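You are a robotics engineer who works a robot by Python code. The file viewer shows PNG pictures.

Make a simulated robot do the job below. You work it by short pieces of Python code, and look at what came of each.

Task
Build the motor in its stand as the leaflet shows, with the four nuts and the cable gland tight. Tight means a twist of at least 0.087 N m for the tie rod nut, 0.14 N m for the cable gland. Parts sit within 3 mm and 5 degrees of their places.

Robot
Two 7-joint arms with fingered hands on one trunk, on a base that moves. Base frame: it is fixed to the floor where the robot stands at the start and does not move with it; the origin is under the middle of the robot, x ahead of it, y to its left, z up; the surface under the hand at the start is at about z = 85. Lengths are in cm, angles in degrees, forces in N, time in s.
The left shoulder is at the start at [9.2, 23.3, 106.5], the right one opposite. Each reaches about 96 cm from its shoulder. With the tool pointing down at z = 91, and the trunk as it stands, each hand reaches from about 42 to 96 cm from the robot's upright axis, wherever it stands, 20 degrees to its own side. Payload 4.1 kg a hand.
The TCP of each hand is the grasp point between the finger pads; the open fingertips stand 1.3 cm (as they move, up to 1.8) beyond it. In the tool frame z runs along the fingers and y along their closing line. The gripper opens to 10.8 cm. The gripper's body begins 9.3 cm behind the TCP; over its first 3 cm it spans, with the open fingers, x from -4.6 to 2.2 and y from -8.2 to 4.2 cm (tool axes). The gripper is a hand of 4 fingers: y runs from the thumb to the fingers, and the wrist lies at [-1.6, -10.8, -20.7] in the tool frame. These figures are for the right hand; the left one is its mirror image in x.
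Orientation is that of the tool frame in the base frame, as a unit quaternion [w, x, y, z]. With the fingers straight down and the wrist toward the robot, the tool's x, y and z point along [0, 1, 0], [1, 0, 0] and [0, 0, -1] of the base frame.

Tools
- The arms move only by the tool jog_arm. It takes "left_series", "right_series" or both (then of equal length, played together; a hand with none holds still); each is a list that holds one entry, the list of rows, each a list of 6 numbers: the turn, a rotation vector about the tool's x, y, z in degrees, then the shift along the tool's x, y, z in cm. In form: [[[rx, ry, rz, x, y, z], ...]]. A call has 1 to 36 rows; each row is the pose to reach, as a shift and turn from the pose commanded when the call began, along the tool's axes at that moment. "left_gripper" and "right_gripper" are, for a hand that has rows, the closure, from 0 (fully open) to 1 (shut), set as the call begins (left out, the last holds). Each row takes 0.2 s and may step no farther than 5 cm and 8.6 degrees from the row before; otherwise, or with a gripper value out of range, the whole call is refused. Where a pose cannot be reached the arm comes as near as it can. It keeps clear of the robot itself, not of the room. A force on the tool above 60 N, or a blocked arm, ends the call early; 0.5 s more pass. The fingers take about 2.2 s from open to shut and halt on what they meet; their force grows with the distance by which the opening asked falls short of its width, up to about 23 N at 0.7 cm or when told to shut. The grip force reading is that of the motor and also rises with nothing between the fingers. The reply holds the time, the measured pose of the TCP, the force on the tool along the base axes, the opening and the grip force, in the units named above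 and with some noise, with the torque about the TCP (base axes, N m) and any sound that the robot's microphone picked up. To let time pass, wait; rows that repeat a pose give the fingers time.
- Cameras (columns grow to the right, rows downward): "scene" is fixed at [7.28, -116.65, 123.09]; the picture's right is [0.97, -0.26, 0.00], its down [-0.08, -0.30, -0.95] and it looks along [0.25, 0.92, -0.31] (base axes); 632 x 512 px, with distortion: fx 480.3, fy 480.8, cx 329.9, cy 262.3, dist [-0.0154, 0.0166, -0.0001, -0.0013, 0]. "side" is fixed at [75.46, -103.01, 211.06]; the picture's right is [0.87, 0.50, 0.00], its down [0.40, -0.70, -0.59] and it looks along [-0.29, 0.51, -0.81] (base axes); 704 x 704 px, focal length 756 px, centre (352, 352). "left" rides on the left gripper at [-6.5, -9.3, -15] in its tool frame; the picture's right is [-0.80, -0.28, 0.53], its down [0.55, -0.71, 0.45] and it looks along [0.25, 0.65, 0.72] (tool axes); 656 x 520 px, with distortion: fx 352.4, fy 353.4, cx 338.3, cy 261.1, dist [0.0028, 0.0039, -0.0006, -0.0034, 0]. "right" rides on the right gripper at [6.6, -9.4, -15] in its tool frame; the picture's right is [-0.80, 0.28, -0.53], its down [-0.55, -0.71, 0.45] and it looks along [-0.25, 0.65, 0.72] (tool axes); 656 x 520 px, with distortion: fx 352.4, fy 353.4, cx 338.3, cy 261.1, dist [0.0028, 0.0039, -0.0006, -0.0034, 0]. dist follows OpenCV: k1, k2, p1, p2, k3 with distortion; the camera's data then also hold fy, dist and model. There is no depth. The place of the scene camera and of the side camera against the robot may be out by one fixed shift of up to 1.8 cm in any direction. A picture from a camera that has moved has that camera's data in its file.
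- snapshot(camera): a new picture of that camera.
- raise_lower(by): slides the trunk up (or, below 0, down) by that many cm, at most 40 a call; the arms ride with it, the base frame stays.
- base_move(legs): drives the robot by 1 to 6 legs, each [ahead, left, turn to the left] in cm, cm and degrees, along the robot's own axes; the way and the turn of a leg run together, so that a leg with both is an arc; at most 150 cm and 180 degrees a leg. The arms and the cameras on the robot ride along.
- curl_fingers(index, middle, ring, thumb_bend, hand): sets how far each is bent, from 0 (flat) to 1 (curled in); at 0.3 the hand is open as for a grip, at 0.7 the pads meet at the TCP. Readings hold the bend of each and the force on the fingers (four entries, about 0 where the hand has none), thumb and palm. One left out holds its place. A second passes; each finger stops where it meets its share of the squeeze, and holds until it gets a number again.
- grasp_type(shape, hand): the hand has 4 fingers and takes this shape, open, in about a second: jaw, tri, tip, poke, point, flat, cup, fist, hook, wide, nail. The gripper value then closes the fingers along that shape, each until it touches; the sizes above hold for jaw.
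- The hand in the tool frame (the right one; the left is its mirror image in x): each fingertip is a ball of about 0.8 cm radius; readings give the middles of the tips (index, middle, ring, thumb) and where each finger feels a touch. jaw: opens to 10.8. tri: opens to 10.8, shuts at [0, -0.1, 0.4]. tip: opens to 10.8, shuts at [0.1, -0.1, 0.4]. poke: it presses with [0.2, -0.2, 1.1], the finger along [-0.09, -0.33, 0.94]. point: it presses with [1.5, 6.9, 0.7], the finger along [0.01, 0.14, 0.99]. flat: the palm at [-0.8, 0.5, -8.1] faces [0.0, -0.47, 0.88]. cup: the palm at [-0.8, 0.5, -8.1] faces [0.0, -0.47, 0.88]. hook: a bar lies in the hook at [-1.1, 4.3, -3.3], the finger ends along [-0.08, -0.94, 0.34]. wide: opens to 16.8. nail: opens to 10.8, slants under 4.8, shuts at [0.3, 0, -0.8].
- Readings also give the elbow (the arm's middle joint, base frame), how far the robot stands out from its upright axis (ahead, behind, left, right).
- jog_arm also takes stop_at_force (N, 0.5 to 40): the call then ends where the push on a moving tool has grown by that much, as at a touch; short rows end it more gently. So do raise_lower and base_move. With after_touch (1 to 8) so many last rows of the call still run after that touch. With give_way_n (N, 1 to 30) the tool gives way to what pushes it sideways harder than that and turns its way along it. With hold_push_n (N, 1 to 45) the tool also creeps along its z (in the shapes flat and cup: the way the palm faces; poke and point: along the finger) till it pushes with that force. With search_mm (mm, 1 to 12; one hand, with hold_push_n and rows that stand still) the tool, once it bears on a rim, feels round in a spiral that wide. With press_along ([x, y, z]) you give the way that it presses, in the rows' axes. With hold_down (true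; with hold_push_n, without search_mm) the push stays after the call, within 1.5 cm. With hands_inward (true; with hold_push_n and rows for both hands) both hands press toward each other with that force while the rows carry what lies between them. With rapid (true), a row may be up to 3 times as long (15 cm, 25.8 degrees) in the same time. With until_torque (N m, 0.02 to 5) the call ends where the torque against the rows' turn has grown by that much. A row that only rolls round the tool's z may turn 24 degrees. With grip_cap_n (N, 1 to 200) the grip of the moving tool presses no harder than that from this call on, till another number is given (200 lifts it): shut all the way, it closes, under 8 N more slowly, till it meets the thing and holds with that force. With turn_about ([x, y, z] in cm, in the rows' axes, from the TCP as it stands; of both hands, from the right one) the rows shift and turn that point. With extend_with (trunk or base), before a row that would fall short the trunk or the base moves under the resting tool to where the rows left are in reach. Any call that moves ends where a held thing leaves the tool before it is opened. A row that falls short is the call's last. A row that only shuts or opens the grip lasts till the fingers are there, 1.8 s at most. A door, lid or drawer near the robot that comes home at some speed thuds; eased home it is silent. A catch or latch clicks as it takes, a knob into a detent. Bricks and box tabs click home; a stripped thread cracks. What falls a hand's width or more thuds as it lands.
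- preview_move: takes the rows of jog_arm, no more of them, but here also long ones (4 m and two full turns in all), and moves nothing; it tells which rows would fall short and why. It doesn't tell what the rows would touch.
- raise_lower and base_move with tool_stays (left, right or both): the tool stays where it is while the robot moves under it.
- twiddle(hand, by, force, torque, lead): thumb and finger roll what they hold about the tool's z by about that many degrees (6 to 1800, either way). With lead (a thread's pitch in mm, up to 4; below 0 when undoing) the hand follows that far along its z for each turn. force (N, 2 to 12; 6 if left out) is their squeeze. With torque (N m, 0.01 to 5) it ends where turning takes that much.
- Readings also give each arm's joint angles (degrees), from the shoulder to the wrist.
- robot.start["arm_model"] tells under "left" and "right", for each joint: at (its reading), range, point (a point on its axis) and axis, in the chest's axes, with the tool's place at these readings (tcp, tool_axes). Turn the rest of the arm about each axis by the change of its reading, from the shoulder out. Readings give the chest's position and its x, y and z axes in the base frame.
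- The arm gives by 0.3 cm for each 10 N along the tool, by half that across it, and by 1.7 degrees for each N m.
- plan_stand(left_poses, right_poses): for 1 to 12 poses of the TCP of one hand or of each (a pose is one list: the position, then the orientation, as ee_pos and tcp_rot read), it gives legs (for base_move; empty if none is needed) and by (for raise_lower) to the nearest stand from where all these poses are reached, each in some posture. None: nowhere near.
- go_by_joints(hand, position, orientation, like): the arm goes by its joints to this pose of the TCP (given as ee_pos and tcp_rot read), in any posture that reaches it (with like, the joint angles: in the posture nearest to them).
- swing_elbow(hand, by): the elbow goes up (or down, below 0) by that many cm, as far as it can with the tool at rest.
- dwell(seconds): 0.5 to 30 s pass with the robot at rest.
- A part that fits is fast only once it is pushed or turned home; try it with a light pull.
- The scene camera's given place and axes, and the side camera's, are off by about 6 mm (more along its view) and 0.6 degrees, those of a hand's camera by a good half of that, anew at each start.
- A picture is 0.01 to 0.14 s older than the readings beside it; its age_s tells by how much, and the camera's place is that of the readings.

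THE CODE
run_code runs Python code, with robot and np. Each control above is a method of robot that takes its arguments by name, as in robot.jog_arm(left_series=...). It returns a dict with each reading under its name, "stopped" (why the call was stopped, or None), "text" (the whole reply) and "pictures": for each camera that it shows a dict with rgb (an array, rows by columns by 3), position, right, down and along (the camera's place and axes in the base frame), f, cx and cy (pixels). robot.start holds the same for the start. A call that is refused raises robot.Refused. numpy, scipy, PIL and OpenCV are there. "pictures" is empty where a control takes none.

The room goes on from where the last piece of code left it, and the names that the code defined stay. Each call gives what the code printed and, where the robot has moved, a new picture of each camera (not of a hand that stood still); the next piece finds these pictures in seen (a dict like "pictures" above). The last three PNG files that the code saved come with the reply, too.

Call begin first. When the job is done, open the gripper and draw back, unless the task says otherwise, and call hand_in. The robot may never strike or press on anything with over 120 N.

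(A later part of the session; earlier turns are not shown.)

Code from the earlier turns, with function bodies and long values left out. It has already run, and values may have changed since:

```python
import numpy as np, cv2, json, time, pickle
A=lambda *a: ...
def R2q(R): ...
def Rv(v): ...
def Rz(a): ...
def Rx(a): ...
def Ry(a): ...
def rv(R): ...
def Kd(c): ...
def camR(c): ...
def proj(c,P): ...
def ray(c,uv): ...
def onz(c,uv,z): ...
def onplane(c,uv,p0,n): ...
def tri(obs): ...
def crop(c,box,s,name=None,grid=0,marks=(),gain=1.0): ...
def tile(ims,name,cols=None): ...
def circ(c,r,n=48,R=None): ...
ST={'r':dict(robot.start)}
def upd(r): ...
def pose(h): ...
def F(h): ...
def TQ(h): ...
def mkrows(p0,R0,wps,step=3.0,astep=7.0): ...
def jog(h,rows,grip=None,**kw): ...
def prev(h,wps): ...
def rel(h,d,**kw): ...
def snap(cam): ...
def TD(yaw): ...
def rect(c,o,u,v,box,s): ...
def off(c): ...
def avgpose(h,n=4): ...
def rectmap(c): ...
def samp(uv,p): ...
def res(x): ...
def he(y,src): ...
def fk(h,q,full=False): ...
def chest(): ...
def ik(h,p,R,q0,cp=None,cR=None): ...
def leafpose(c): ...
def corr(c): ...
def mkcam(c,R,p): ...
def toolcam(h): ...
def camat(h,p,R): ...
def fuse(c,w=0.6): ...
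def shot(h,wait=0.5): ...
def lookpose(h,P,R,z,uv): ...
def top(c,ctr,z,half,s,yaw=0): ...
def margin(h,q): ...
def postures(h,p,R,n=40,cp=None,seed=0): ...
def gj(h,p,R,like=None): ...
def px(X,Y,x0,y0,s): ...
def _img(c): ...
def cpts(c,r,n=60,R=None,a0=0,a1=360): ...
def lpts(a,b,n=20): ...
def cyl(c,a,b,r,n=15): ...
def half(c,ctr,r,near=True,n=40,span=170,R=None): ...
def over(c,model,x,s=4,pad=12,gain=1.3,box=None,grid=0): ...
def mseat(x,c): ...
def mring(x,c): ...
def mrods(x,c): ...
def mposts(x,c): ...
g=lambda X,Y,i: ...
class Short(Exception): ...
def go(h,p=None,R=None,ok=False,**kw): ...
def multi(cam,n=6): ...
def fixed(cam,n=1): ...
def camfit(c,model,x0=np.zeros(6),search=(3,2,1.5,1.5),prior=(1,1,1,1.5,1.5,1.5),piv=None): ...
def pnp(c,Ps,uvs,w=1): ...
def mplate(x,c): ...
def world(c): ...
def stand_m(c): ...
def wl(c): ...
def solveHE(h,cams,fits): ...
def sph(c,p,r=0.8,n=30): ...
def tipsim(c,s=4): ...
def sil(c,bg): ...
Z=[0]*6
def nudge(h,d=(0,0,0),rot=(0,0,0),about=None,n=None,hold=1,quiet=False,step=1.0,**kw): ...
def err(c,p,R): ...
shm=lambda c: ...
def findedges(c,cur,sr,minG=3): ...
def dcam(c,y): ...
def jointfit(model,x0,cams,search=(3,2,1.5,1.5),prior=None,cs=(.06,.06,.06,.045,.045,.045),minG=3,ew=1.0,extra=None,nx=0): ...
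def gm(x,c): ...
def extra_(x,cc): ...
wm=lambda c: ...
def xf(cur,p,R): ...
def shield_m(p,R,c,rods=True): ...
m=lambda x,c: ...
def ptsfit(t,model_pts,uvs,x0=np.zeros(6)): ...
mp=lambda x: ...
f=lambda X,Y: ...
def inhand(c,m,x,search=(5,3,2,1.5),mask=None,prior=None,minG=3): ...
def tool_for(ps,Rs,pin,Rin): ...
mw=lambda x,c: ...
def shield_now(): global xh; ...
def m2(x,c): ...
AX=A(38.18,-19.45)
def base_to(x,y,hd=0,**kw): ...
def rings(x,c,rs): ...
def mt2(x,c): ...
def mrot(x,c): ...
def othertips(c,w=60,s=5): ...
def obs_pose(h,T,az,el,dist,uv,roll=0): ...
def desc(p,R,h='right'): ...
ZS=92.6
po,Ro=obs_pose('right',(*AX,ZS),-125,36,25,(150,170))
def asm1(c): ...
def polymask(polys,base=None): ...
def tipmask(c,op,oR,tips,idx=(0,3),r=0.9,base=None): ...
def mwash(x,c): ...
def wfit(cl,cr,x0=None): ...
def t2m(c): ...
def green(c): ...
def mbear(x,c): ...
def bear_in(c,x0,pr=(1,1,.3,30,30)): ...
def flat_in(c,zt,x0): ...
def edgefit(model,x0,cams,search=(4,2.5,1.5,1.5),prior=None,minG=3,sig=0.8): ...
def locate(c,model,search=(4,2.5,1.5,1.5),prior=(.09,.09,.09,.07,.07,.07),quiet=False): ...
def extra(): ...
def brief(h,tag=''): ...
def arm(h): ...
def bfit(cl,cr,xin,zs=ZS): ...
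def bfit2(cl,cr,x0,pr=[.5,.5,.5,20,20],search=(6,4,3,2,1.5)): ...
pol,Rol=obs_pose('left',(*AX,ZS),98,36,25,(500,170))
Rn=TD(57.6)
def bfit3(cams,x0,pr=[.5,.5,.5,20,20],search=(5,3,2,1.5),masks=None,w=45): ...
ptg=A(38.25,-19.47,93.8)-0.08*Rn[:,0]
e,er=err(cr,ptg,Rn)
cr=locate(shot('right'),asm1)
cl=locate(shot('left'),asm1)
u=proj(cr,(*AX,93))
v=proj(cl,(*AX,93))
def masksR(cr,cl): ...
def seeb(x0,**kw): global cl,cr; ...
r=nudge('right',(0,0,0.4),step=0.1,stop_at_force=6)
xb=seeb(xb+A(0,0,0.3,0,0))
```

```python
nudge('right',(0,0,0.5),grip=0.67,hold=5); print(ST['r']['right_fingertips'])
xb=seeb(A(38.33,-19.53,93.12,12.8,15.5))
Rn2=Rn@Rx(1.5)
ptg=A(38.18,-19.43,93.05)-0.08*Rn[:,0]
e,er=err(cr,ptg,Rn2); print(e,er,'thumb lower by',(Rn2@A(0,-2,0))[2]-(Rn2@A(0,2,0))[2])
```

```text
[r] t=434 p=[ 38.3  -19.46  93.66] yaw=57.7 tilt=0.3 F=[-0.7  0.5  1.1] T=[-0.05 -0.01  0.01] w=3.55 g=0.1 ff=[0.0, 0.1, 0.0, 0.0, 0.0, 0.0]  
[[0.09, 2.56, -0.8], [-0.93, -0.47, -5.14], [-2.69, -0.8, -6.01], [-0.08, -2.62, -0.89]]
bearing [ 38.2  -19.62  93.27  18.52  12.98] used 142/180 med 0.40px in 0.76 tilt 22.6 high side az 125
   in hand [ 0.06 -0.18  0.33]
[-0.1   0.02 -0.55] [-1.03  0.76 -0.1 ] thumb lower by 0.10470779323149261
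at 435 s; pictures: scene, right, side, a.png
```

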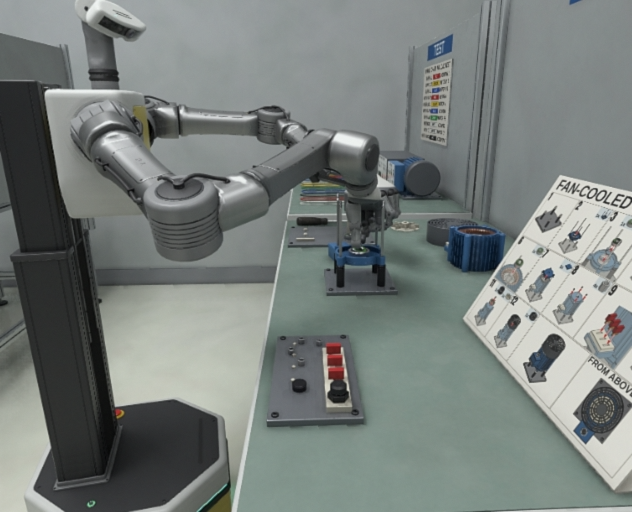

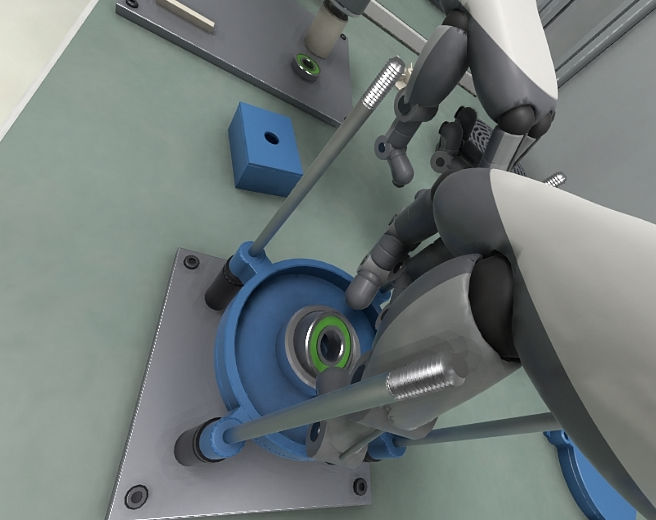

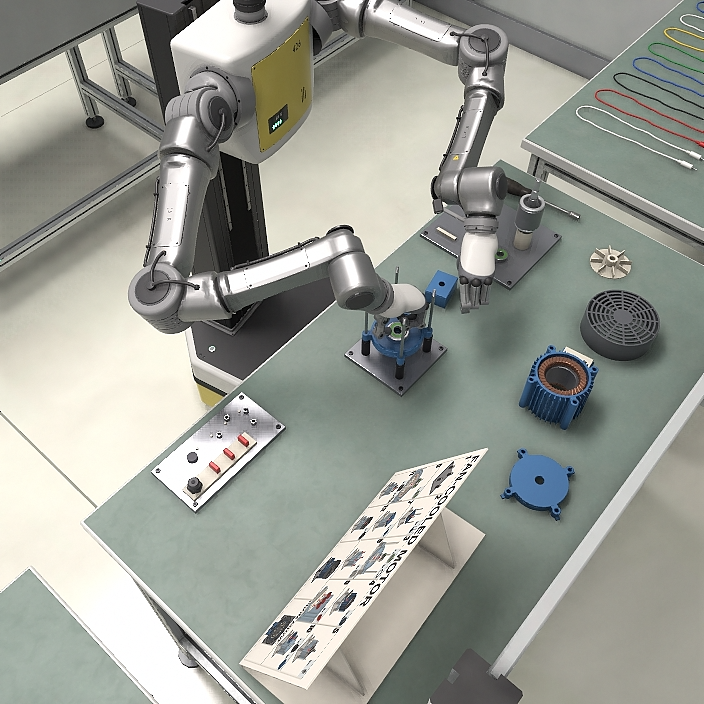

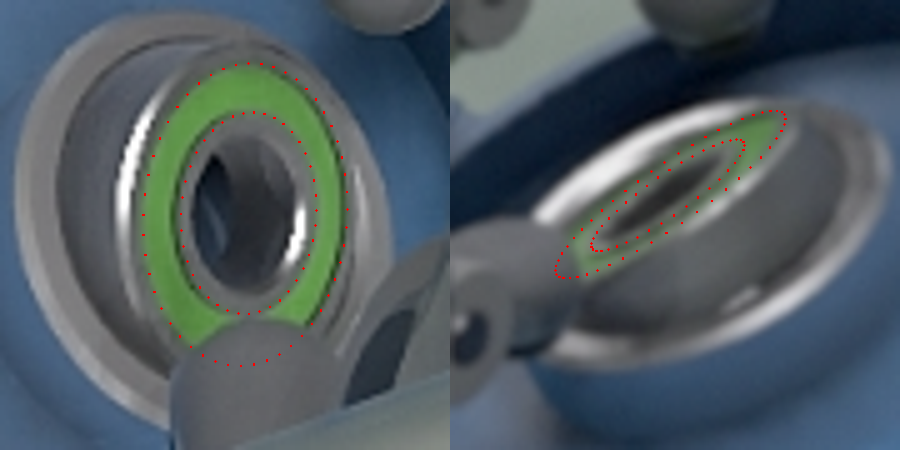

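```python
Rn2=Rn@Rx(-2)
e,er=err(cr,A(38.22,-19.47,93.9)-0.08*Rn[:,0],Rn2)
nudge('right',e,er)
r=jog('right',[Z]*5,grip=0.83); print(r['right_gripper_width'],r['right_fingertips'])
r=nudge('right',(0,0,-0.7),step=0.07,stop_at_force=3)
r=jog('right',[Z]*5,hold_push_n=4); brief('right')
nudge('right',(0,0,0.7),grip=0.66,hold=5)
xb=seeb(A(38.33,-19.53,93.12,12.8,15.5),pr=[.15,.15,.15,10,10])
```

```text
[r] t=435 p=[ 38.32 -19.48  94.19] yaw=57.2 tilt=1.8 F=[-0.6  0.5 -0.3] T=[-0.04  0.02  0.02] w=3.55 g=0.0 ff=[0.0, 0.0, 0.0, 0.0, 0.1, 0.1]  
1.91 [[0.2, 1.82, -0.73], [-1.01, -0.44, -5.15], [-2.69, -0.8, -6.01], [0.09, -1.84, -0.86]]
[r] t=440 p=[ 38.25 -19.63  93.55] yaw=57.2 tilt=1.9 F=[1.  0.2 1.4] T=[ 0.01 -0.06 -0.03] w=1.85 g=0.1 ff=[2.2, 0.0, 0.0, 0.1, 0.0, 0.0] STOP:stopped in row 11 (right hand): the force on the tool changed by as much as was asked 
[r] t=441 p=[ 38.36 -19.51  93.52] yaw=57.1 tilt=2.0 F=[1.3 0.8 3.1] T=[ 0.02  0.   -0.03] w=1.9 g=0.0 ff=[4.3, 0.1, 0.0, 0.0, 0.0, 0.0]  
[r] t=442 p=[ 38.3  -19.47  93.89] yaw=57.2 tilt=2.0 F=[ 0.1 -0.4  0.1] T=[-0.02  0.    0.04] w=3.59 g=0.1 ff=[0.0, 0.0, 0.0, 0.0, 0.0, 0.0]  
bearing [ 38.23 -19.58  93.21  14.37  15.04] used 142/180 med 0.35px in 0.76 tilt 20.8 high side az 136
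   in hand [ 0.02 -0.1   0.72]
at 443 s; pictures: scene, right, side, a.png
```

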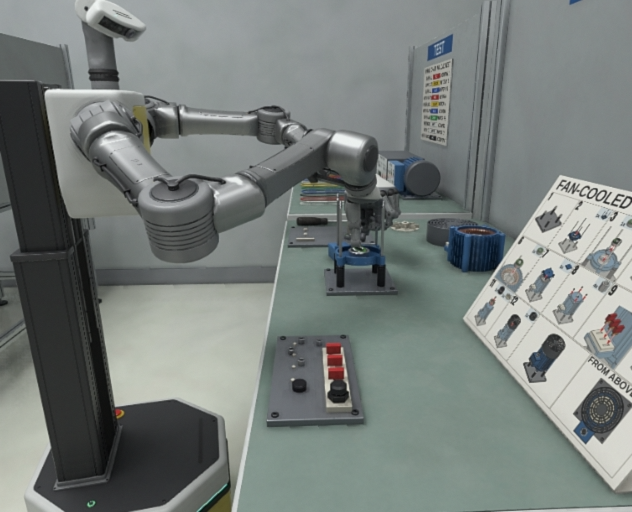

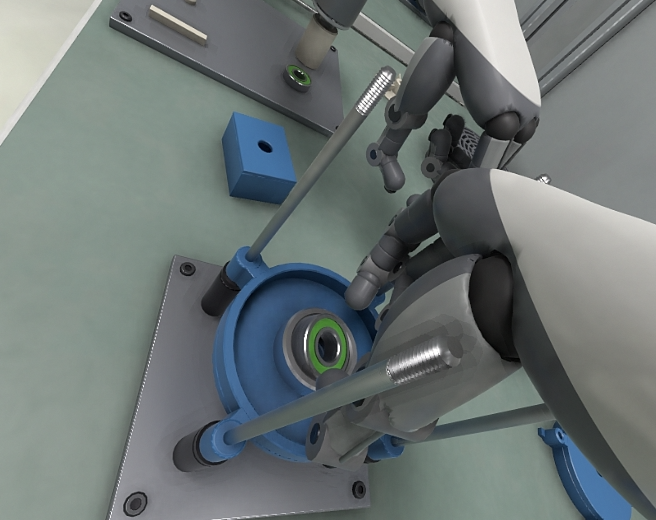

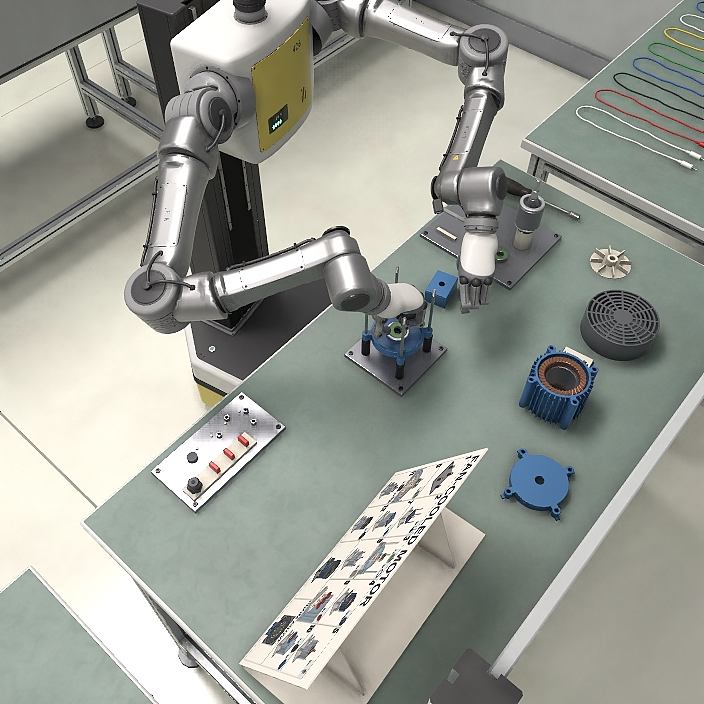

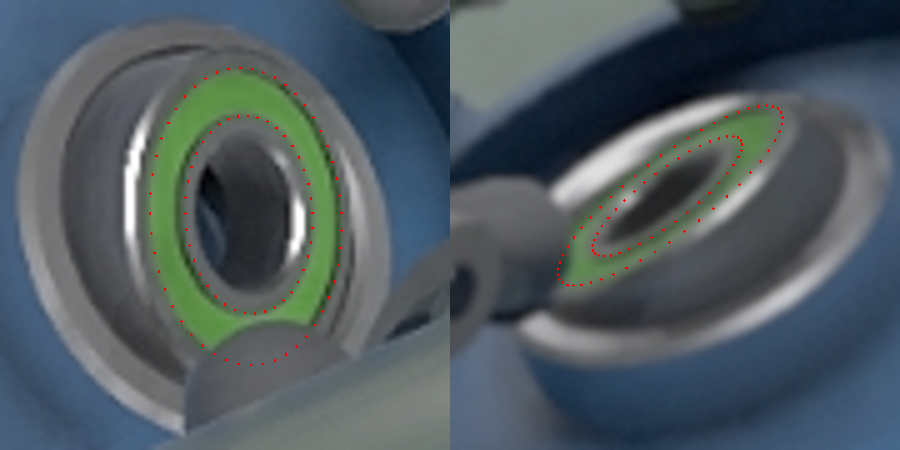

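```python
r=jog('right',[Z]*5,grip=0.80); print(r['right_gripper_width'])
r=nudge('right',(0,0,-0.7),step=0.07,stop_at_force=3)
r=jog('right',[Z]*8,hold_push_n=7); brief('right')
nudge('right',(0,0,0.8),grip=0.66,hold=5)
xb=seeb(xb,pr=[.15,.15,.15,10,10])
```

```text
2.06
[r] t=447 p=[ 38.42 -19.41  93.31] yaw=57.2 tilt=2.0 F=[0.  0.5 0.7] T=[-0.04  0.   -0.02] w=2.08 g=0.0 ff=[0.5, 0.0, 0.1, 0.0, 0.0, 0.1]  
[r] t=449 p=[ 38.28 -19.47  93.11] yaw=57.2 tilt=1.9 F=[1.  1.2 5.9] T=[-0.01  0.02  0.03] w=2.33 g=0.1 ff=[3.4, 0.0, 0.0, 0.1, 3.8, 0.1]  
[r] t=450 p=[ 38.29 -19.5   93.5 ] yaw=57.2 tilt=2.0 F=[0.  0.5 0.6] T=[ 0.06 -0.01 -0.03] w=3.72 g=0.0 ff=[0.0, 0.0, 0.0, 0.0, 0.1, 0.0]  
bearing [ 38.13 -19.63  93.26  16.97   9.66] used 141/180 med 0.30px in 0.77 tilt 19.5 high side az 120
   in hand [ 0.07 -0.22  0.27]
at 451 s; pictures: scene, right, side, a.png
```

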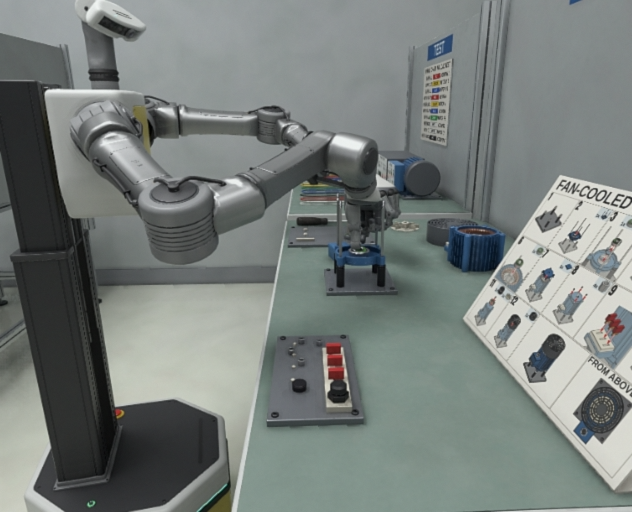

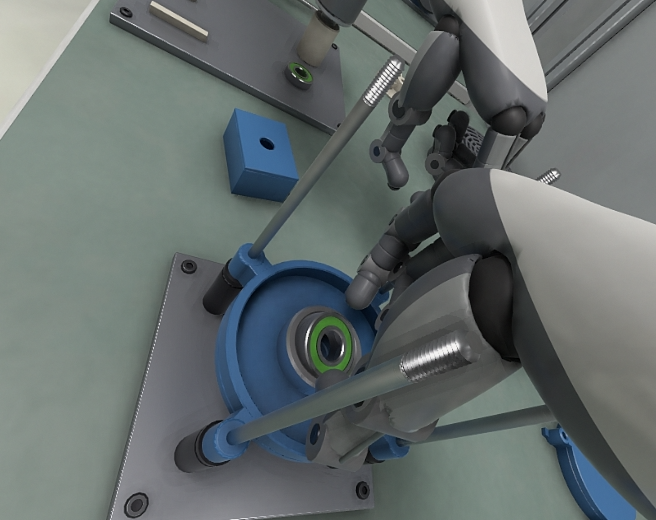

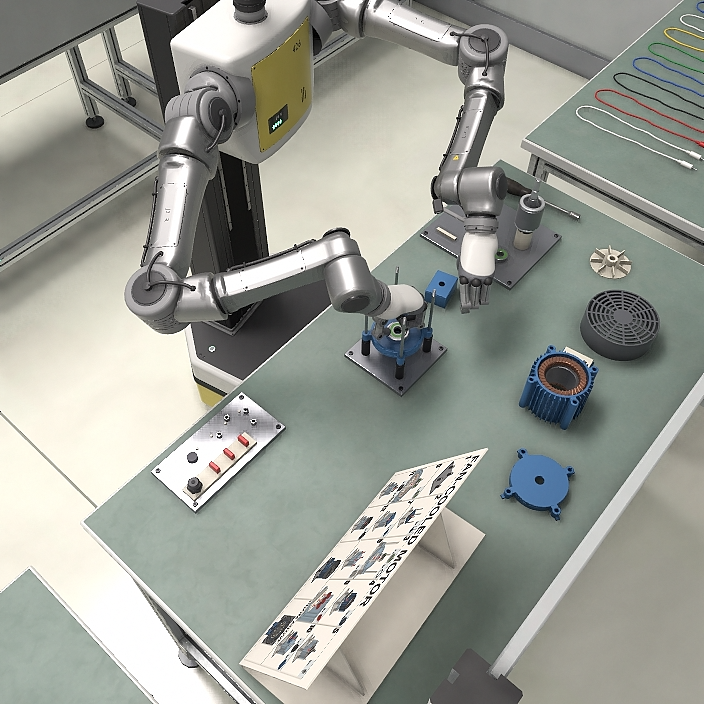

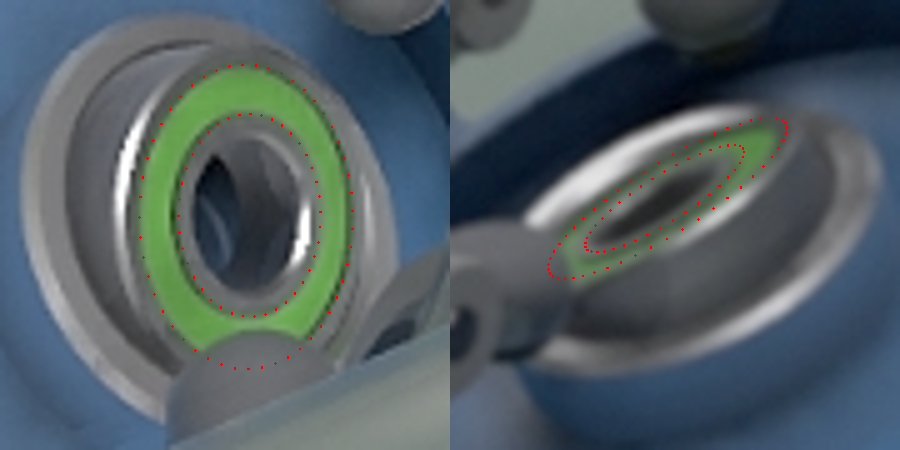

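```python
nudge('right',(0,0,0.5),grip=0.89,hold=6); print(ST['r']['right_fingertips'])
cr=locate(shot('right'),asm1,quiet=True)
ptg=A(38.3,-19.55,93.95)-0.15*Rn[:,0]+0.4*Rn[:,1]
e,er=err(cr,ptg,Rn); nudge('right',e,er)
r=nudge('right',(0,0,-0.7),step=0.05,stop_at_force=5)
nudge('right',(0,0,0.7)-0.4*Rn[:,1],grip=0.66,hold=5)
xb=seeb(xb,pr=[.1,.1,.1,10,10])
```

```text
[r] t=452 p=[ 38.38 -19.51  94.14] yaw=57.2 tilt=2.0 F=[-0.3 -0.9  0.4] T=[0.01 0.   0.01] w=1.14 g=0.0 ff=[0.0, 0.1, 0.0, 0.0, 0.0, 0.0]  
[[0.35, 1.27, -0.67], [-0.93, -0.42, -5.11], [-2.77, -0.76, -6.05], [0.0, -1.48, -0.86]]
[r] t=454 p=[ 38.75 -19.26  94.1 ] yaw=57.4 tilt=0.2 F=[-0.8 -0.2  0.1] T=[0.01 0.   0.04] w=1.24 g=0.1 ff=[0.1, 0.1, 0.0, 0.0, 0.1, 0.1]  
[r] t=457 p=[ 38.61 -19.19  93.37] yaw=57.4 tilt=0.3 F=[1.5 0.9 1.5] T=[ 0.   -0.03 -0.02] w=1.23 g=0.0 ff=[2.1, 0.1, 0.0, 0.0, 0.2, 0.0]  
[r] t=458 p=[ 38.57 -19.63  93.91] yaw=57.4 tilt=0.3 F=[-0.1  0.6  0.5] T=[-0.01  0.02  0.  ] w=3.55 g=0.1 ff=[0.0, 0.1, 0.0, 0.1, 0.0, 0.0]  
bearing [ 38.16 -19.62  93.24  17.15   9.39] used 151/180 med 0.30px in 0.82 tilt 19.6 high side az 119
   in hand [ 0.21 -0.12  0.65]
at 458 s; pictures: scene, right, side, a.png
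```

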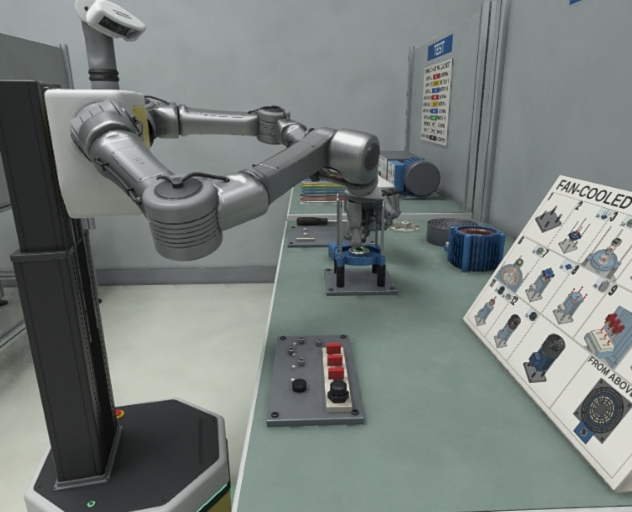

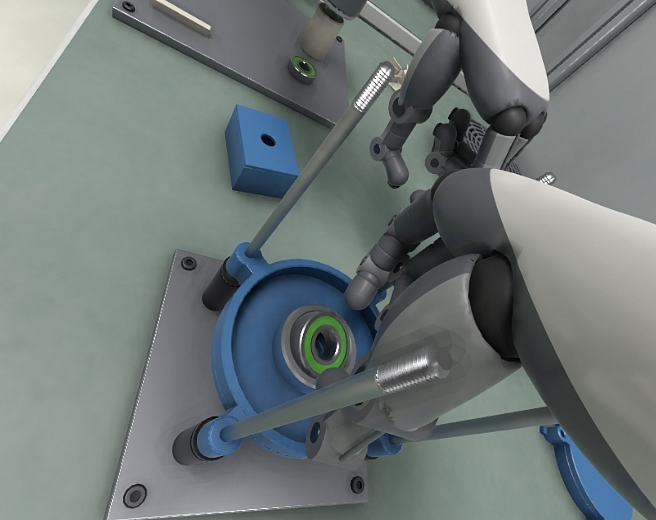

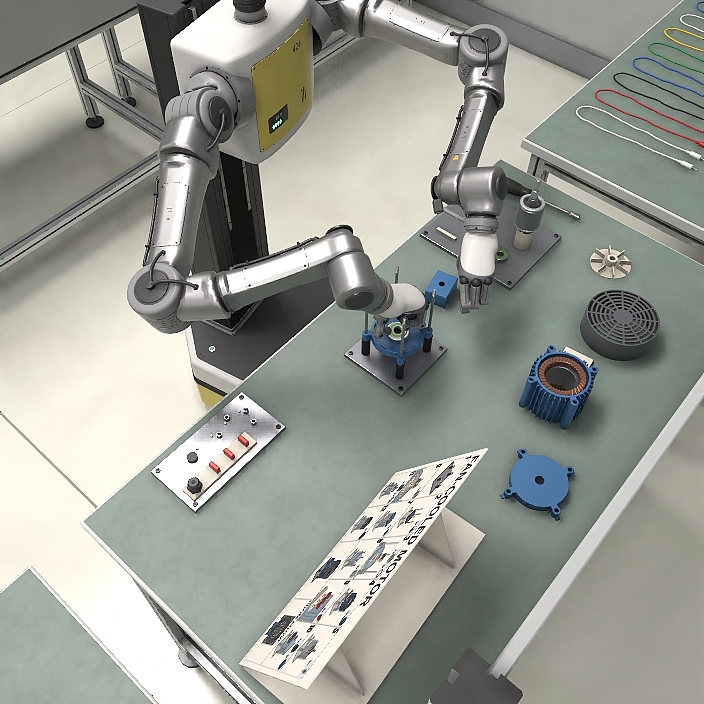

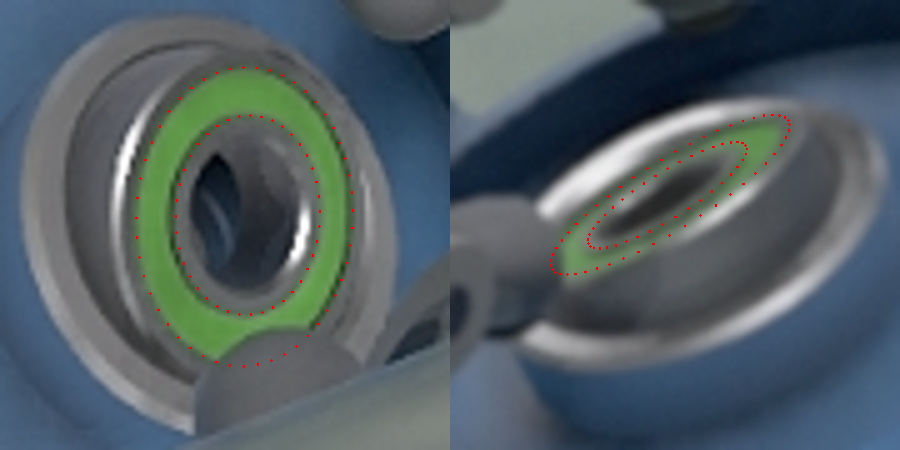

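```python
r=jog('right',[Z]*6,grip=0.89)
nudge('right',0.45*Rn[:,1]+0.1*Rn[:,0]+A(0,0,-0.35))
r=jog('right',[Z]*10,hold_push_n=6); brief('right')
xb=seeb(xb,pr=[.1,.1,.1,10,10])
```

```text
[r] t=461 p=[ 38.53 -19.34  93.6 ] yaw=57.4 tilt=0.3 F=[ 0.5 -0.5  2.2] T=[-0.03 -0.05 -0.04] w=0.97 g=0.3 ff=[1.3, 0.1, 0.0, 0.0, 0.1, 0.0]  
[r] t=463 p=[ 38.6  -19.03  93.39] yaw=57.4 tilt=0.4 F=[ 2.8 -1.1  7.2] T=[ 0.06 -0.01 -0.02] w=1.04 g=0.0 ff=[7.5, 0.0, 0.1, 0.0, 0.1, 0.1]  
bearing [ 38.21 -19.56  93.21  14.61  16.51] used 81/180 med 0.28px in 0.74 tilt 22.0 high side az 138
   in hand [ 0.11 -0.53  0.2 ]
at 464 s; pictures: scene, right, side, a.png
```

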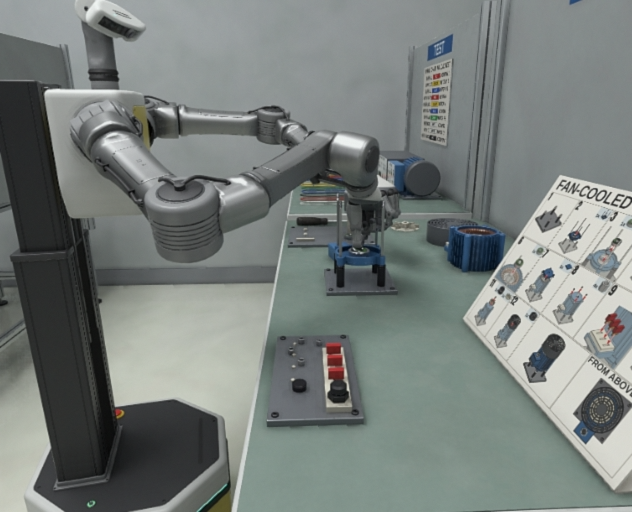

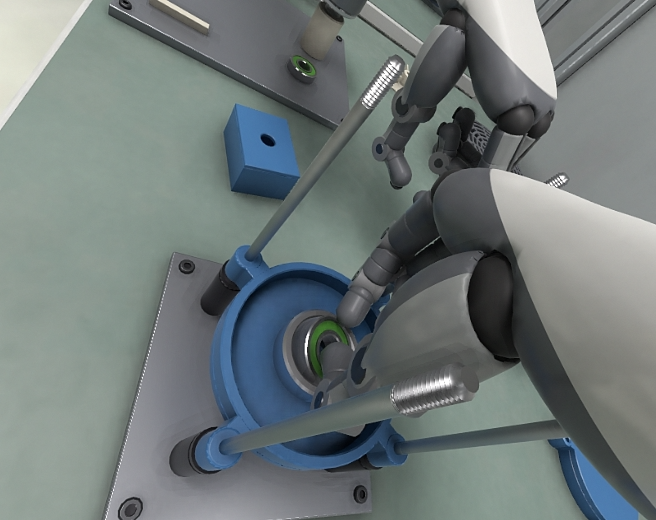

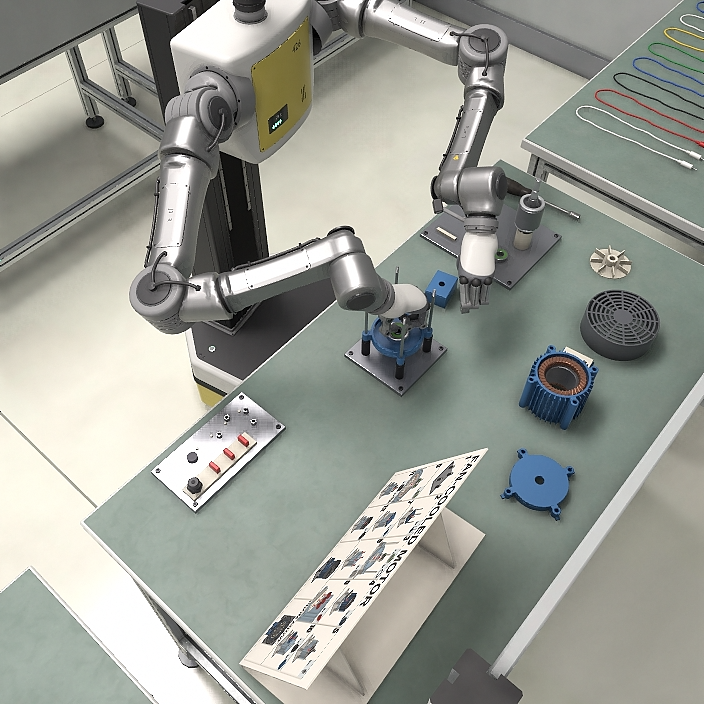

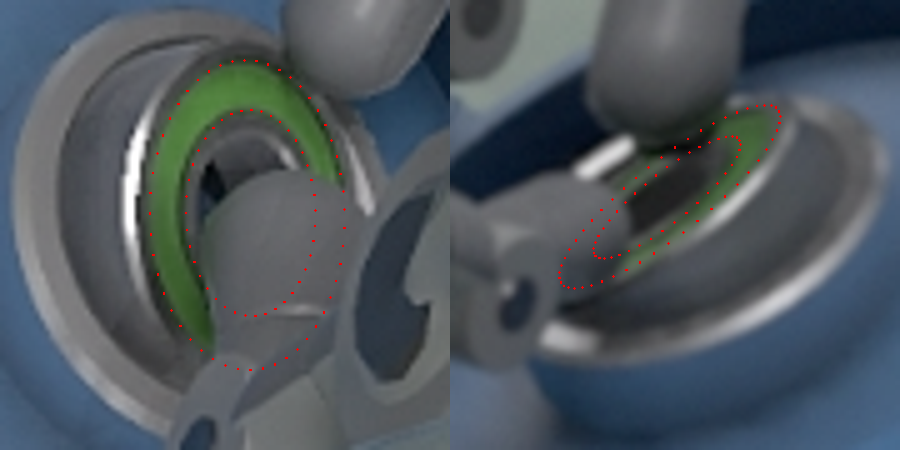

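```python
nudge('right',(0,0,0.8)); r=jog('right',[Z]*6,grip=0.67); print(r['right_gripper_width'],r['right_fingertips'])
xb=seeb(xb,pr=[.1,.1,.1,10,10])
ptg=A(38.17,-19.42,93.1)-0.08*Rn[:,0]
e,er=err(cr,ptg,Rn2); nudge('right',e,er,stop_at_force=3,step=0.3)
r=jog('right',[Z]*9,hold_push_n=3); brief('right')
xb=seeb(xb,pr=[.1,.1,.1,10,10],w=55); print(cr['tp'])
```

```text
[r] t=465 p=[ 38.59 -19.09  94.05] yaw=57.5 tilt=0.2 F=[-0.1  1.   0. ] T=[-0.02 -0.04 -0.02] w=1.11 g=0.0 ff=[0.0, 0.1, 0.0, 0.0, 0.0, 0.1]  
3.53 [[0.11, 2.52, -0.81], [-0.93, -0.42, -5.11], [-2.76, -0.85, -5.98], [-0.14, -2.64, -0.95]]
bearing [ 38.23 -19.59  93.24  13.85  15.38] used 139/180 med 0.34px in 0.76 tilt 20.7 high side az 138
   in hand [ 0.04 -0.51  0.71]
[r] t=469 p=[ 38.38 -19.52  93.07] yaw=58.0 tilt=1.9 F=[-0.1 -0.3  0.1] T=[ 0.    0.   -0.04] w=3.53 g=0.1 ff=[0.0, 0.1, 0.0, 0.0, 0.1, 0.0]  
[r] t=471 p=[ 38.22 -19.46  92.36] yaw=58.0 tilt=1.9 F=[-1.6 -1.4  2.4] T=[-0.04  0.02 -0.01] w=3.68 g=0.1 ff=[0.6, 0.0, 0.2, 0.0, 3.1, 0.0]  
bearing [ 38.21 -19.6   93.24  13.17  14.44] used 152/180 med 0.45px in 0.62 tilt 19.5 high side az 138
   in hand [-0.04 -0.1  -0.82]
[ 38.25 -19.47  92.43]
at 471 s; pictures: scene, right, side, a.png
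```

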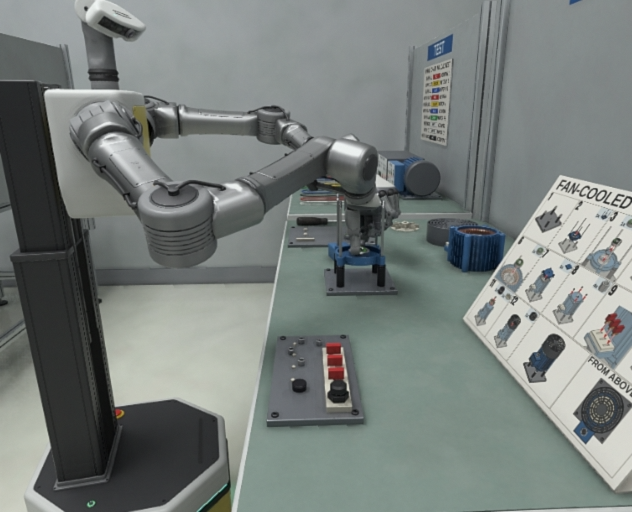

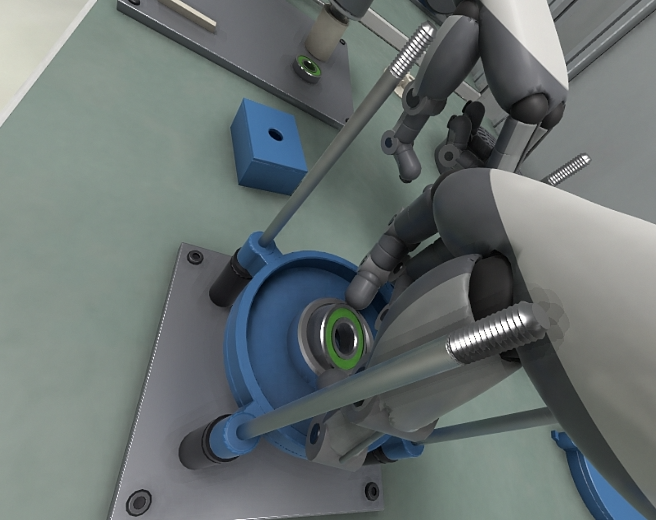

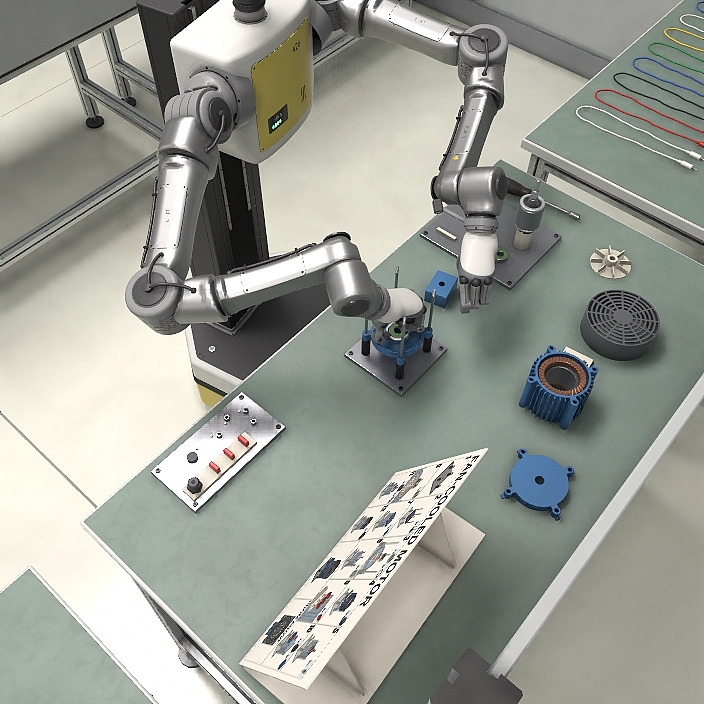

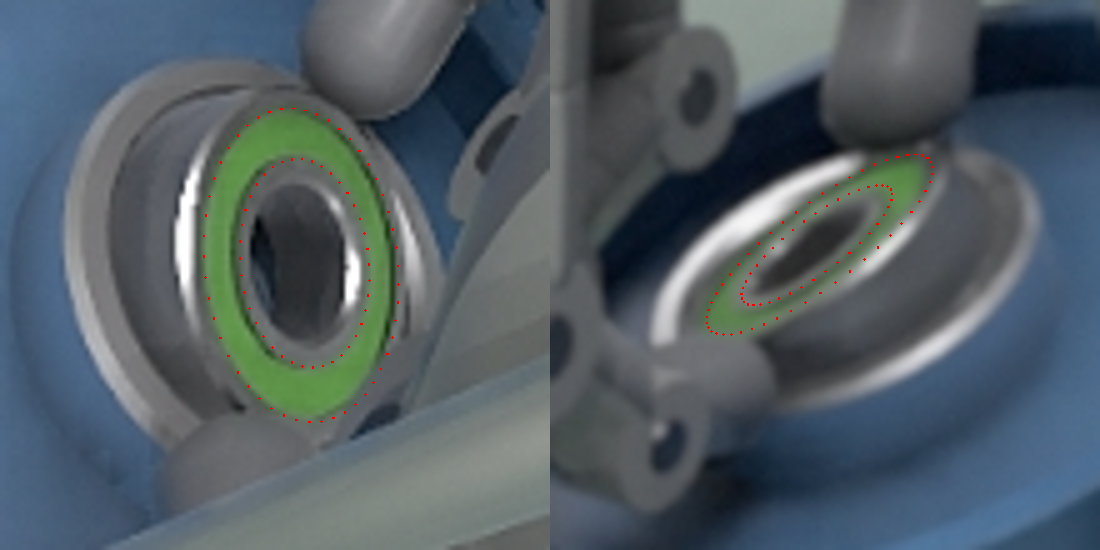

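```python
nudge('right',(0,0,0.6)); r=jog('right',[Z]*4,grip=0.712); brief('right'); print(r['right_fingertips'])
r=jog('right',[Z]*8,hold_push_n=3); brief('right')
xb=seeb(xb,pr=[.1,.1,.1,10,10],w=55); print(cr['tp'])
```

```text
[r] t=472 p=[ 38.26 -19.37  93.05] yaw=58.1 tilt=2.0 F=[ 0.1 -0.1  0.5] T=[ 0.02 -0.03  0.02] w=3.43 g=0.0 ff=[0.1, 0.1, 0.0, 0.1, 0.0, 0.1]  
[r] t=473 p=[ 38.25 -19.39  93.04] yaw=58.1 tilt=2.0 F=[-0.2  0.3 -0.4] T=[0.01 0.   0.01] w=3.09 g=0.0 ff=[0.1, 0.0, 0.0, 0.0, 0.0, 0.0]  
[[0.14, 2.29, -0.79], [-1.04, -0.42, -4.95], [-2.69, -0.82, -5.89], [0.04, -2.37, -0.93]]
[r] t=475 p=[ 38.25 -19.41  92.83] yaw=57.8 tilt=1.9 F=[-1.1  0.5  4.6] T=[-0.03  0.06 -0.02] w=3.16 g=0.0 ff=[0.1, 0.0, 0.1, 0.1, 3.8, 0.0]  
bearing [ 38.22 -19.58  93.23  13.62  15.05] used 133/180 med 0.36px in 0.76 tilt 20.3 high side az 138
   in hand [-0.06 -0.11 -0.41]
[ 38.24 -19.45  92.81]
at 476 s; pictures: scene, right, side, a.png
```

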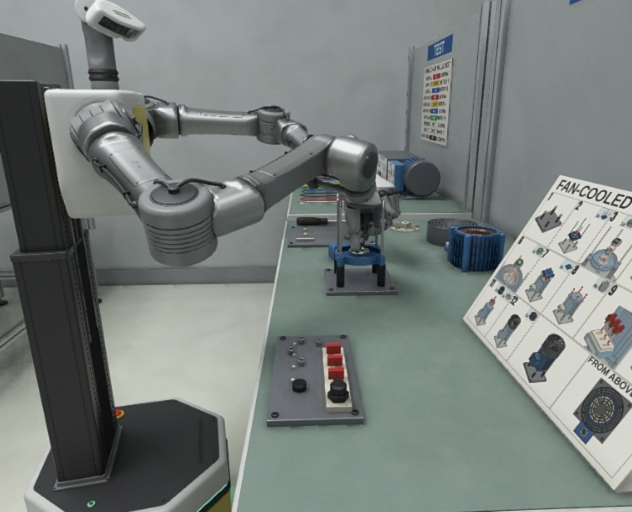

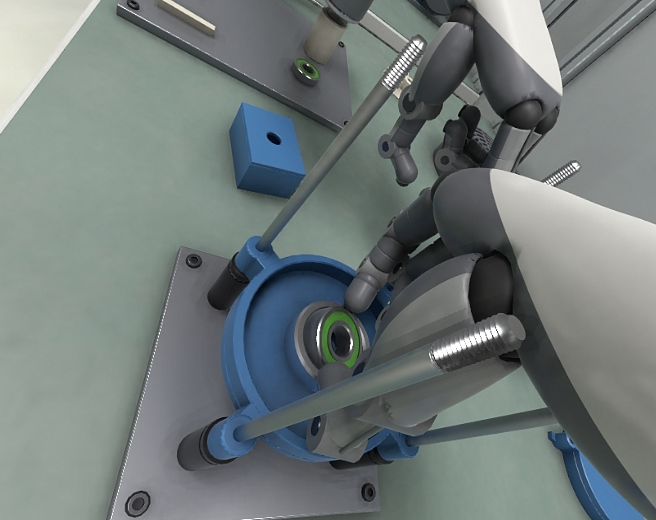

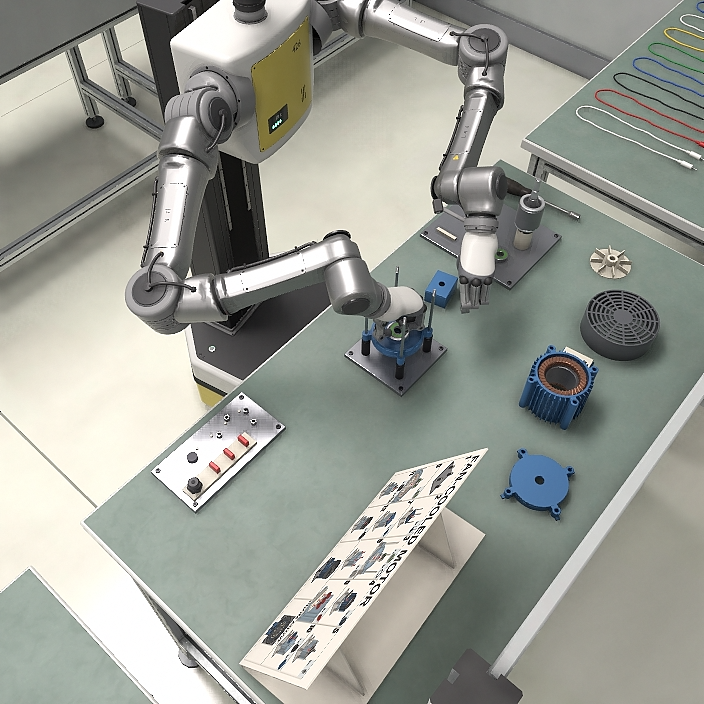

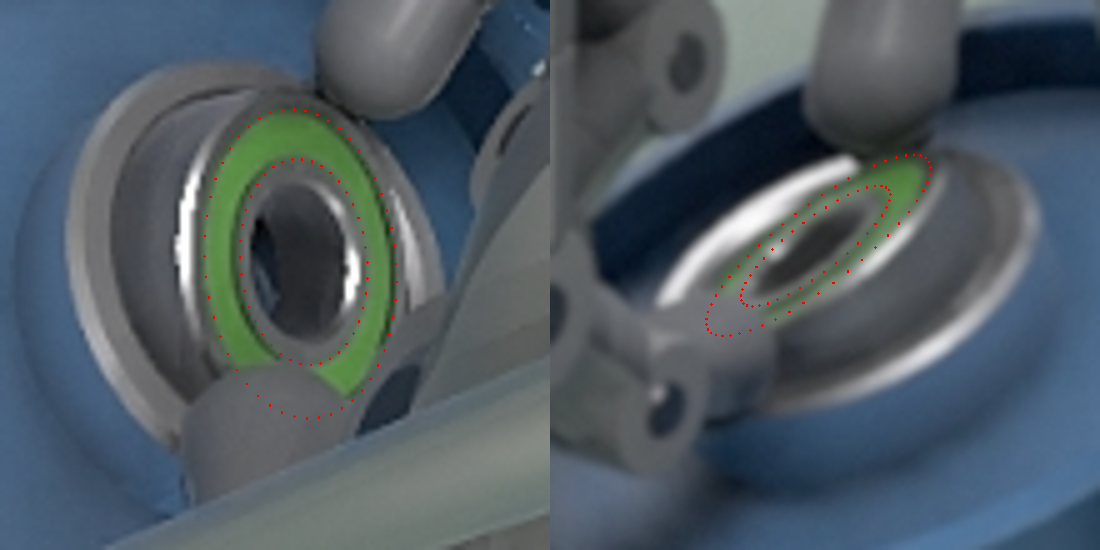

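```python
p,R=pose('right')
nudge('right',(0,0,0),rv(R@Rx(1.2)@R.T),about=p+R@A(0,-2,0.15),quiet=True)
r=jog('right',[Z]*5,hold_push_n=4); brief('right')
r=jog('right',[Z]*10,grip=1.0,grip_cap_n=6,hold_push_n=4); brief('right'); print(r['right_fingertips'])
xb=seeb(xb,pr=[.1,.1,.1,10,10],w=55); print(cr['tp'])
```

```text
[r] t=478 p=[ 38.28 -19.42  92.79] yaw=58.0 tilt=0.6 F=[-0.8  1.8  4.7] T=[-0.07  0.04  0.  ] w=3.18 g=0.0 ff=[0.1, 0.0, 0.1, 0.0, 4.3, 0.1]  
[r] t=479 p=[ 38.3  -19.48  92.86] yaw=57.8 tilt=0.7 F=[-0.5 -2.9  2. ] T=[-0.05 -0.04  0.  ] w=2.55 g=5.2 ff=[2.7, 0.0, 0.0, 0.0, 4.5, 0.1] STOP:stopped in row 5 (right hand): the held thing left the tool 
[[0.17, 2.0, -0.82], [-0.94, -0.25, -6.0], [-2.7, -0.59, -6.7], [0.0, -2.08, -0.89]]
bearing [ 38.29 -19.54  93.12  13.28  14.08] used 118/180 med 0.21px in 0.86 tilt 19.4 high side az 137
   in hand [-0.01  0.02 -0.27]
[ 38.27 -19.55  92.85]
at 480 s; pictures: scene, right, side, a.png
```

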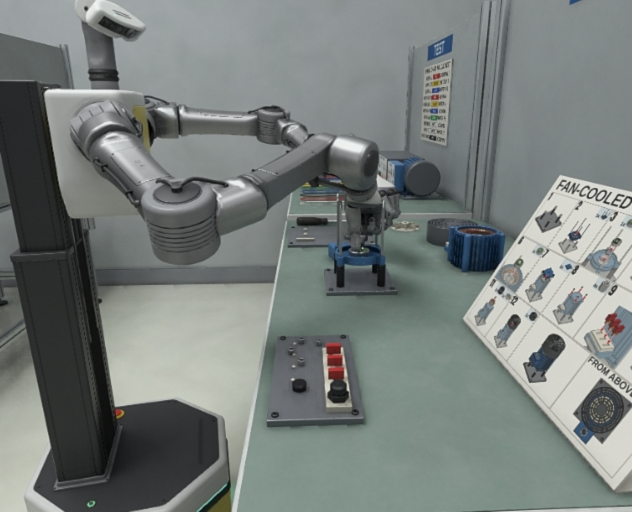

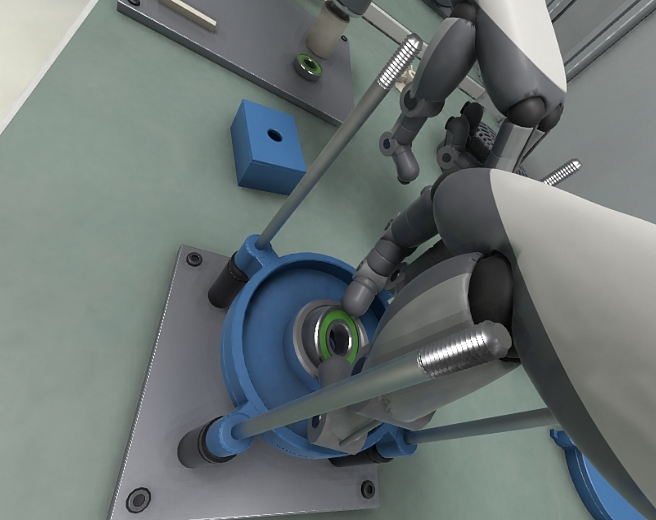

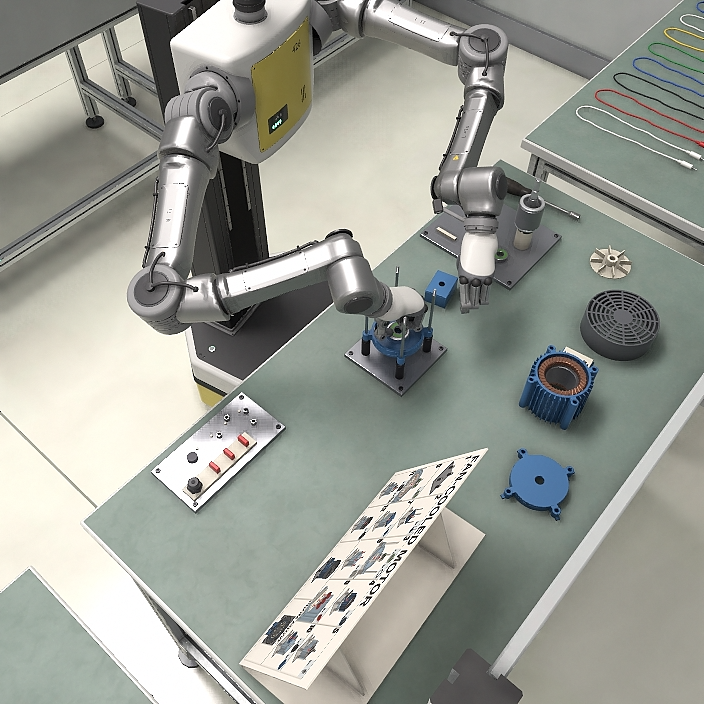

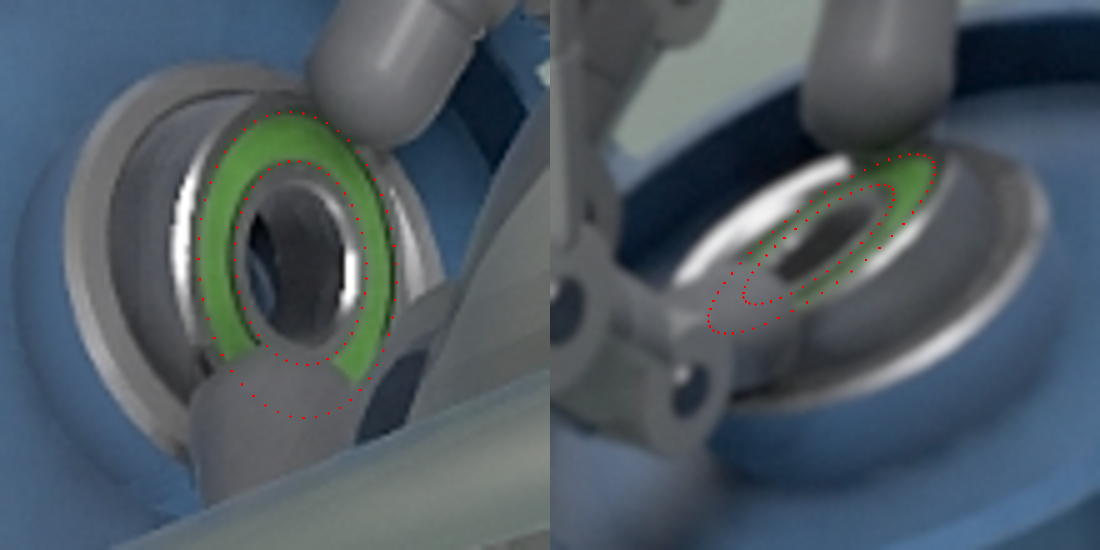

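```python
r=jog('right',[Z]*6,grip=1.0,grip_cap_n=7,hold_push_n=4); brief('right'); print(r['right_fingertips'])
r=nudge('right',(0,0.02,0.45),step=0.06,stop_at_force=8); print(r['right_fingertips'])
xb=seeb(xb+A(0,0,.2,0,0),pr=[.1,.1,.2,10,10],w=55); print(cr['tp']); brief('right')
```

```text
[r] t=481 p=[ 38.3  -19.49  92.84] yaw=57.8 tilt=0.8 F=[ 0.1 -2.4  3.5] T=[0.01 0.   0.03] w=2.63 g=4.8 ff=[4.4, 0.0, 0.0, 0.0, 5.8, 0.0]  
[[0.17, 2.0, -0.82], [-0.94, -0.25, -6.0], [-2.69, -0.71, -6.66], [0.0, -2.08, -0.89]]
[r] t=484 p=[ 38.28 -19.44  93.21] yaw=58.1 tilt=0.6 F=[-0.6 -0.3  0.6] T=[-0.03  0.03  0.02] w=2.33 g=3.7 ff=[1.9, 0.0, 0.0, 0.0, 2.8, 0.0]  
[[0.17, 2.0, -0.82], [-0.83, -0.33, -5.77], [-2.69, -0.71, -6.66], [0.0, -1.97, -0.89]]
bearing [ 38.3  -19.54  93.11  13.52  14.35] used 115/180 med 0.24px in 0.91 tilt 19.7 high side az 137
   in hand [-0.02  0.05  0.01]
[ 38.26 -19.57  93.12]
[r] t=484 p=[ 38.29 -19.44  93.2 ] yaw=58.1 tilt=0.6 F=[ 0.  -0.4  1.2] T=[0.01 0.03 0.02] w=2.38 g=3.1 ff=[2.0, 0.0, 0.0, 0.0, 2.7, 0.0]
at 484 s; pictures: scene, side, a.png
```

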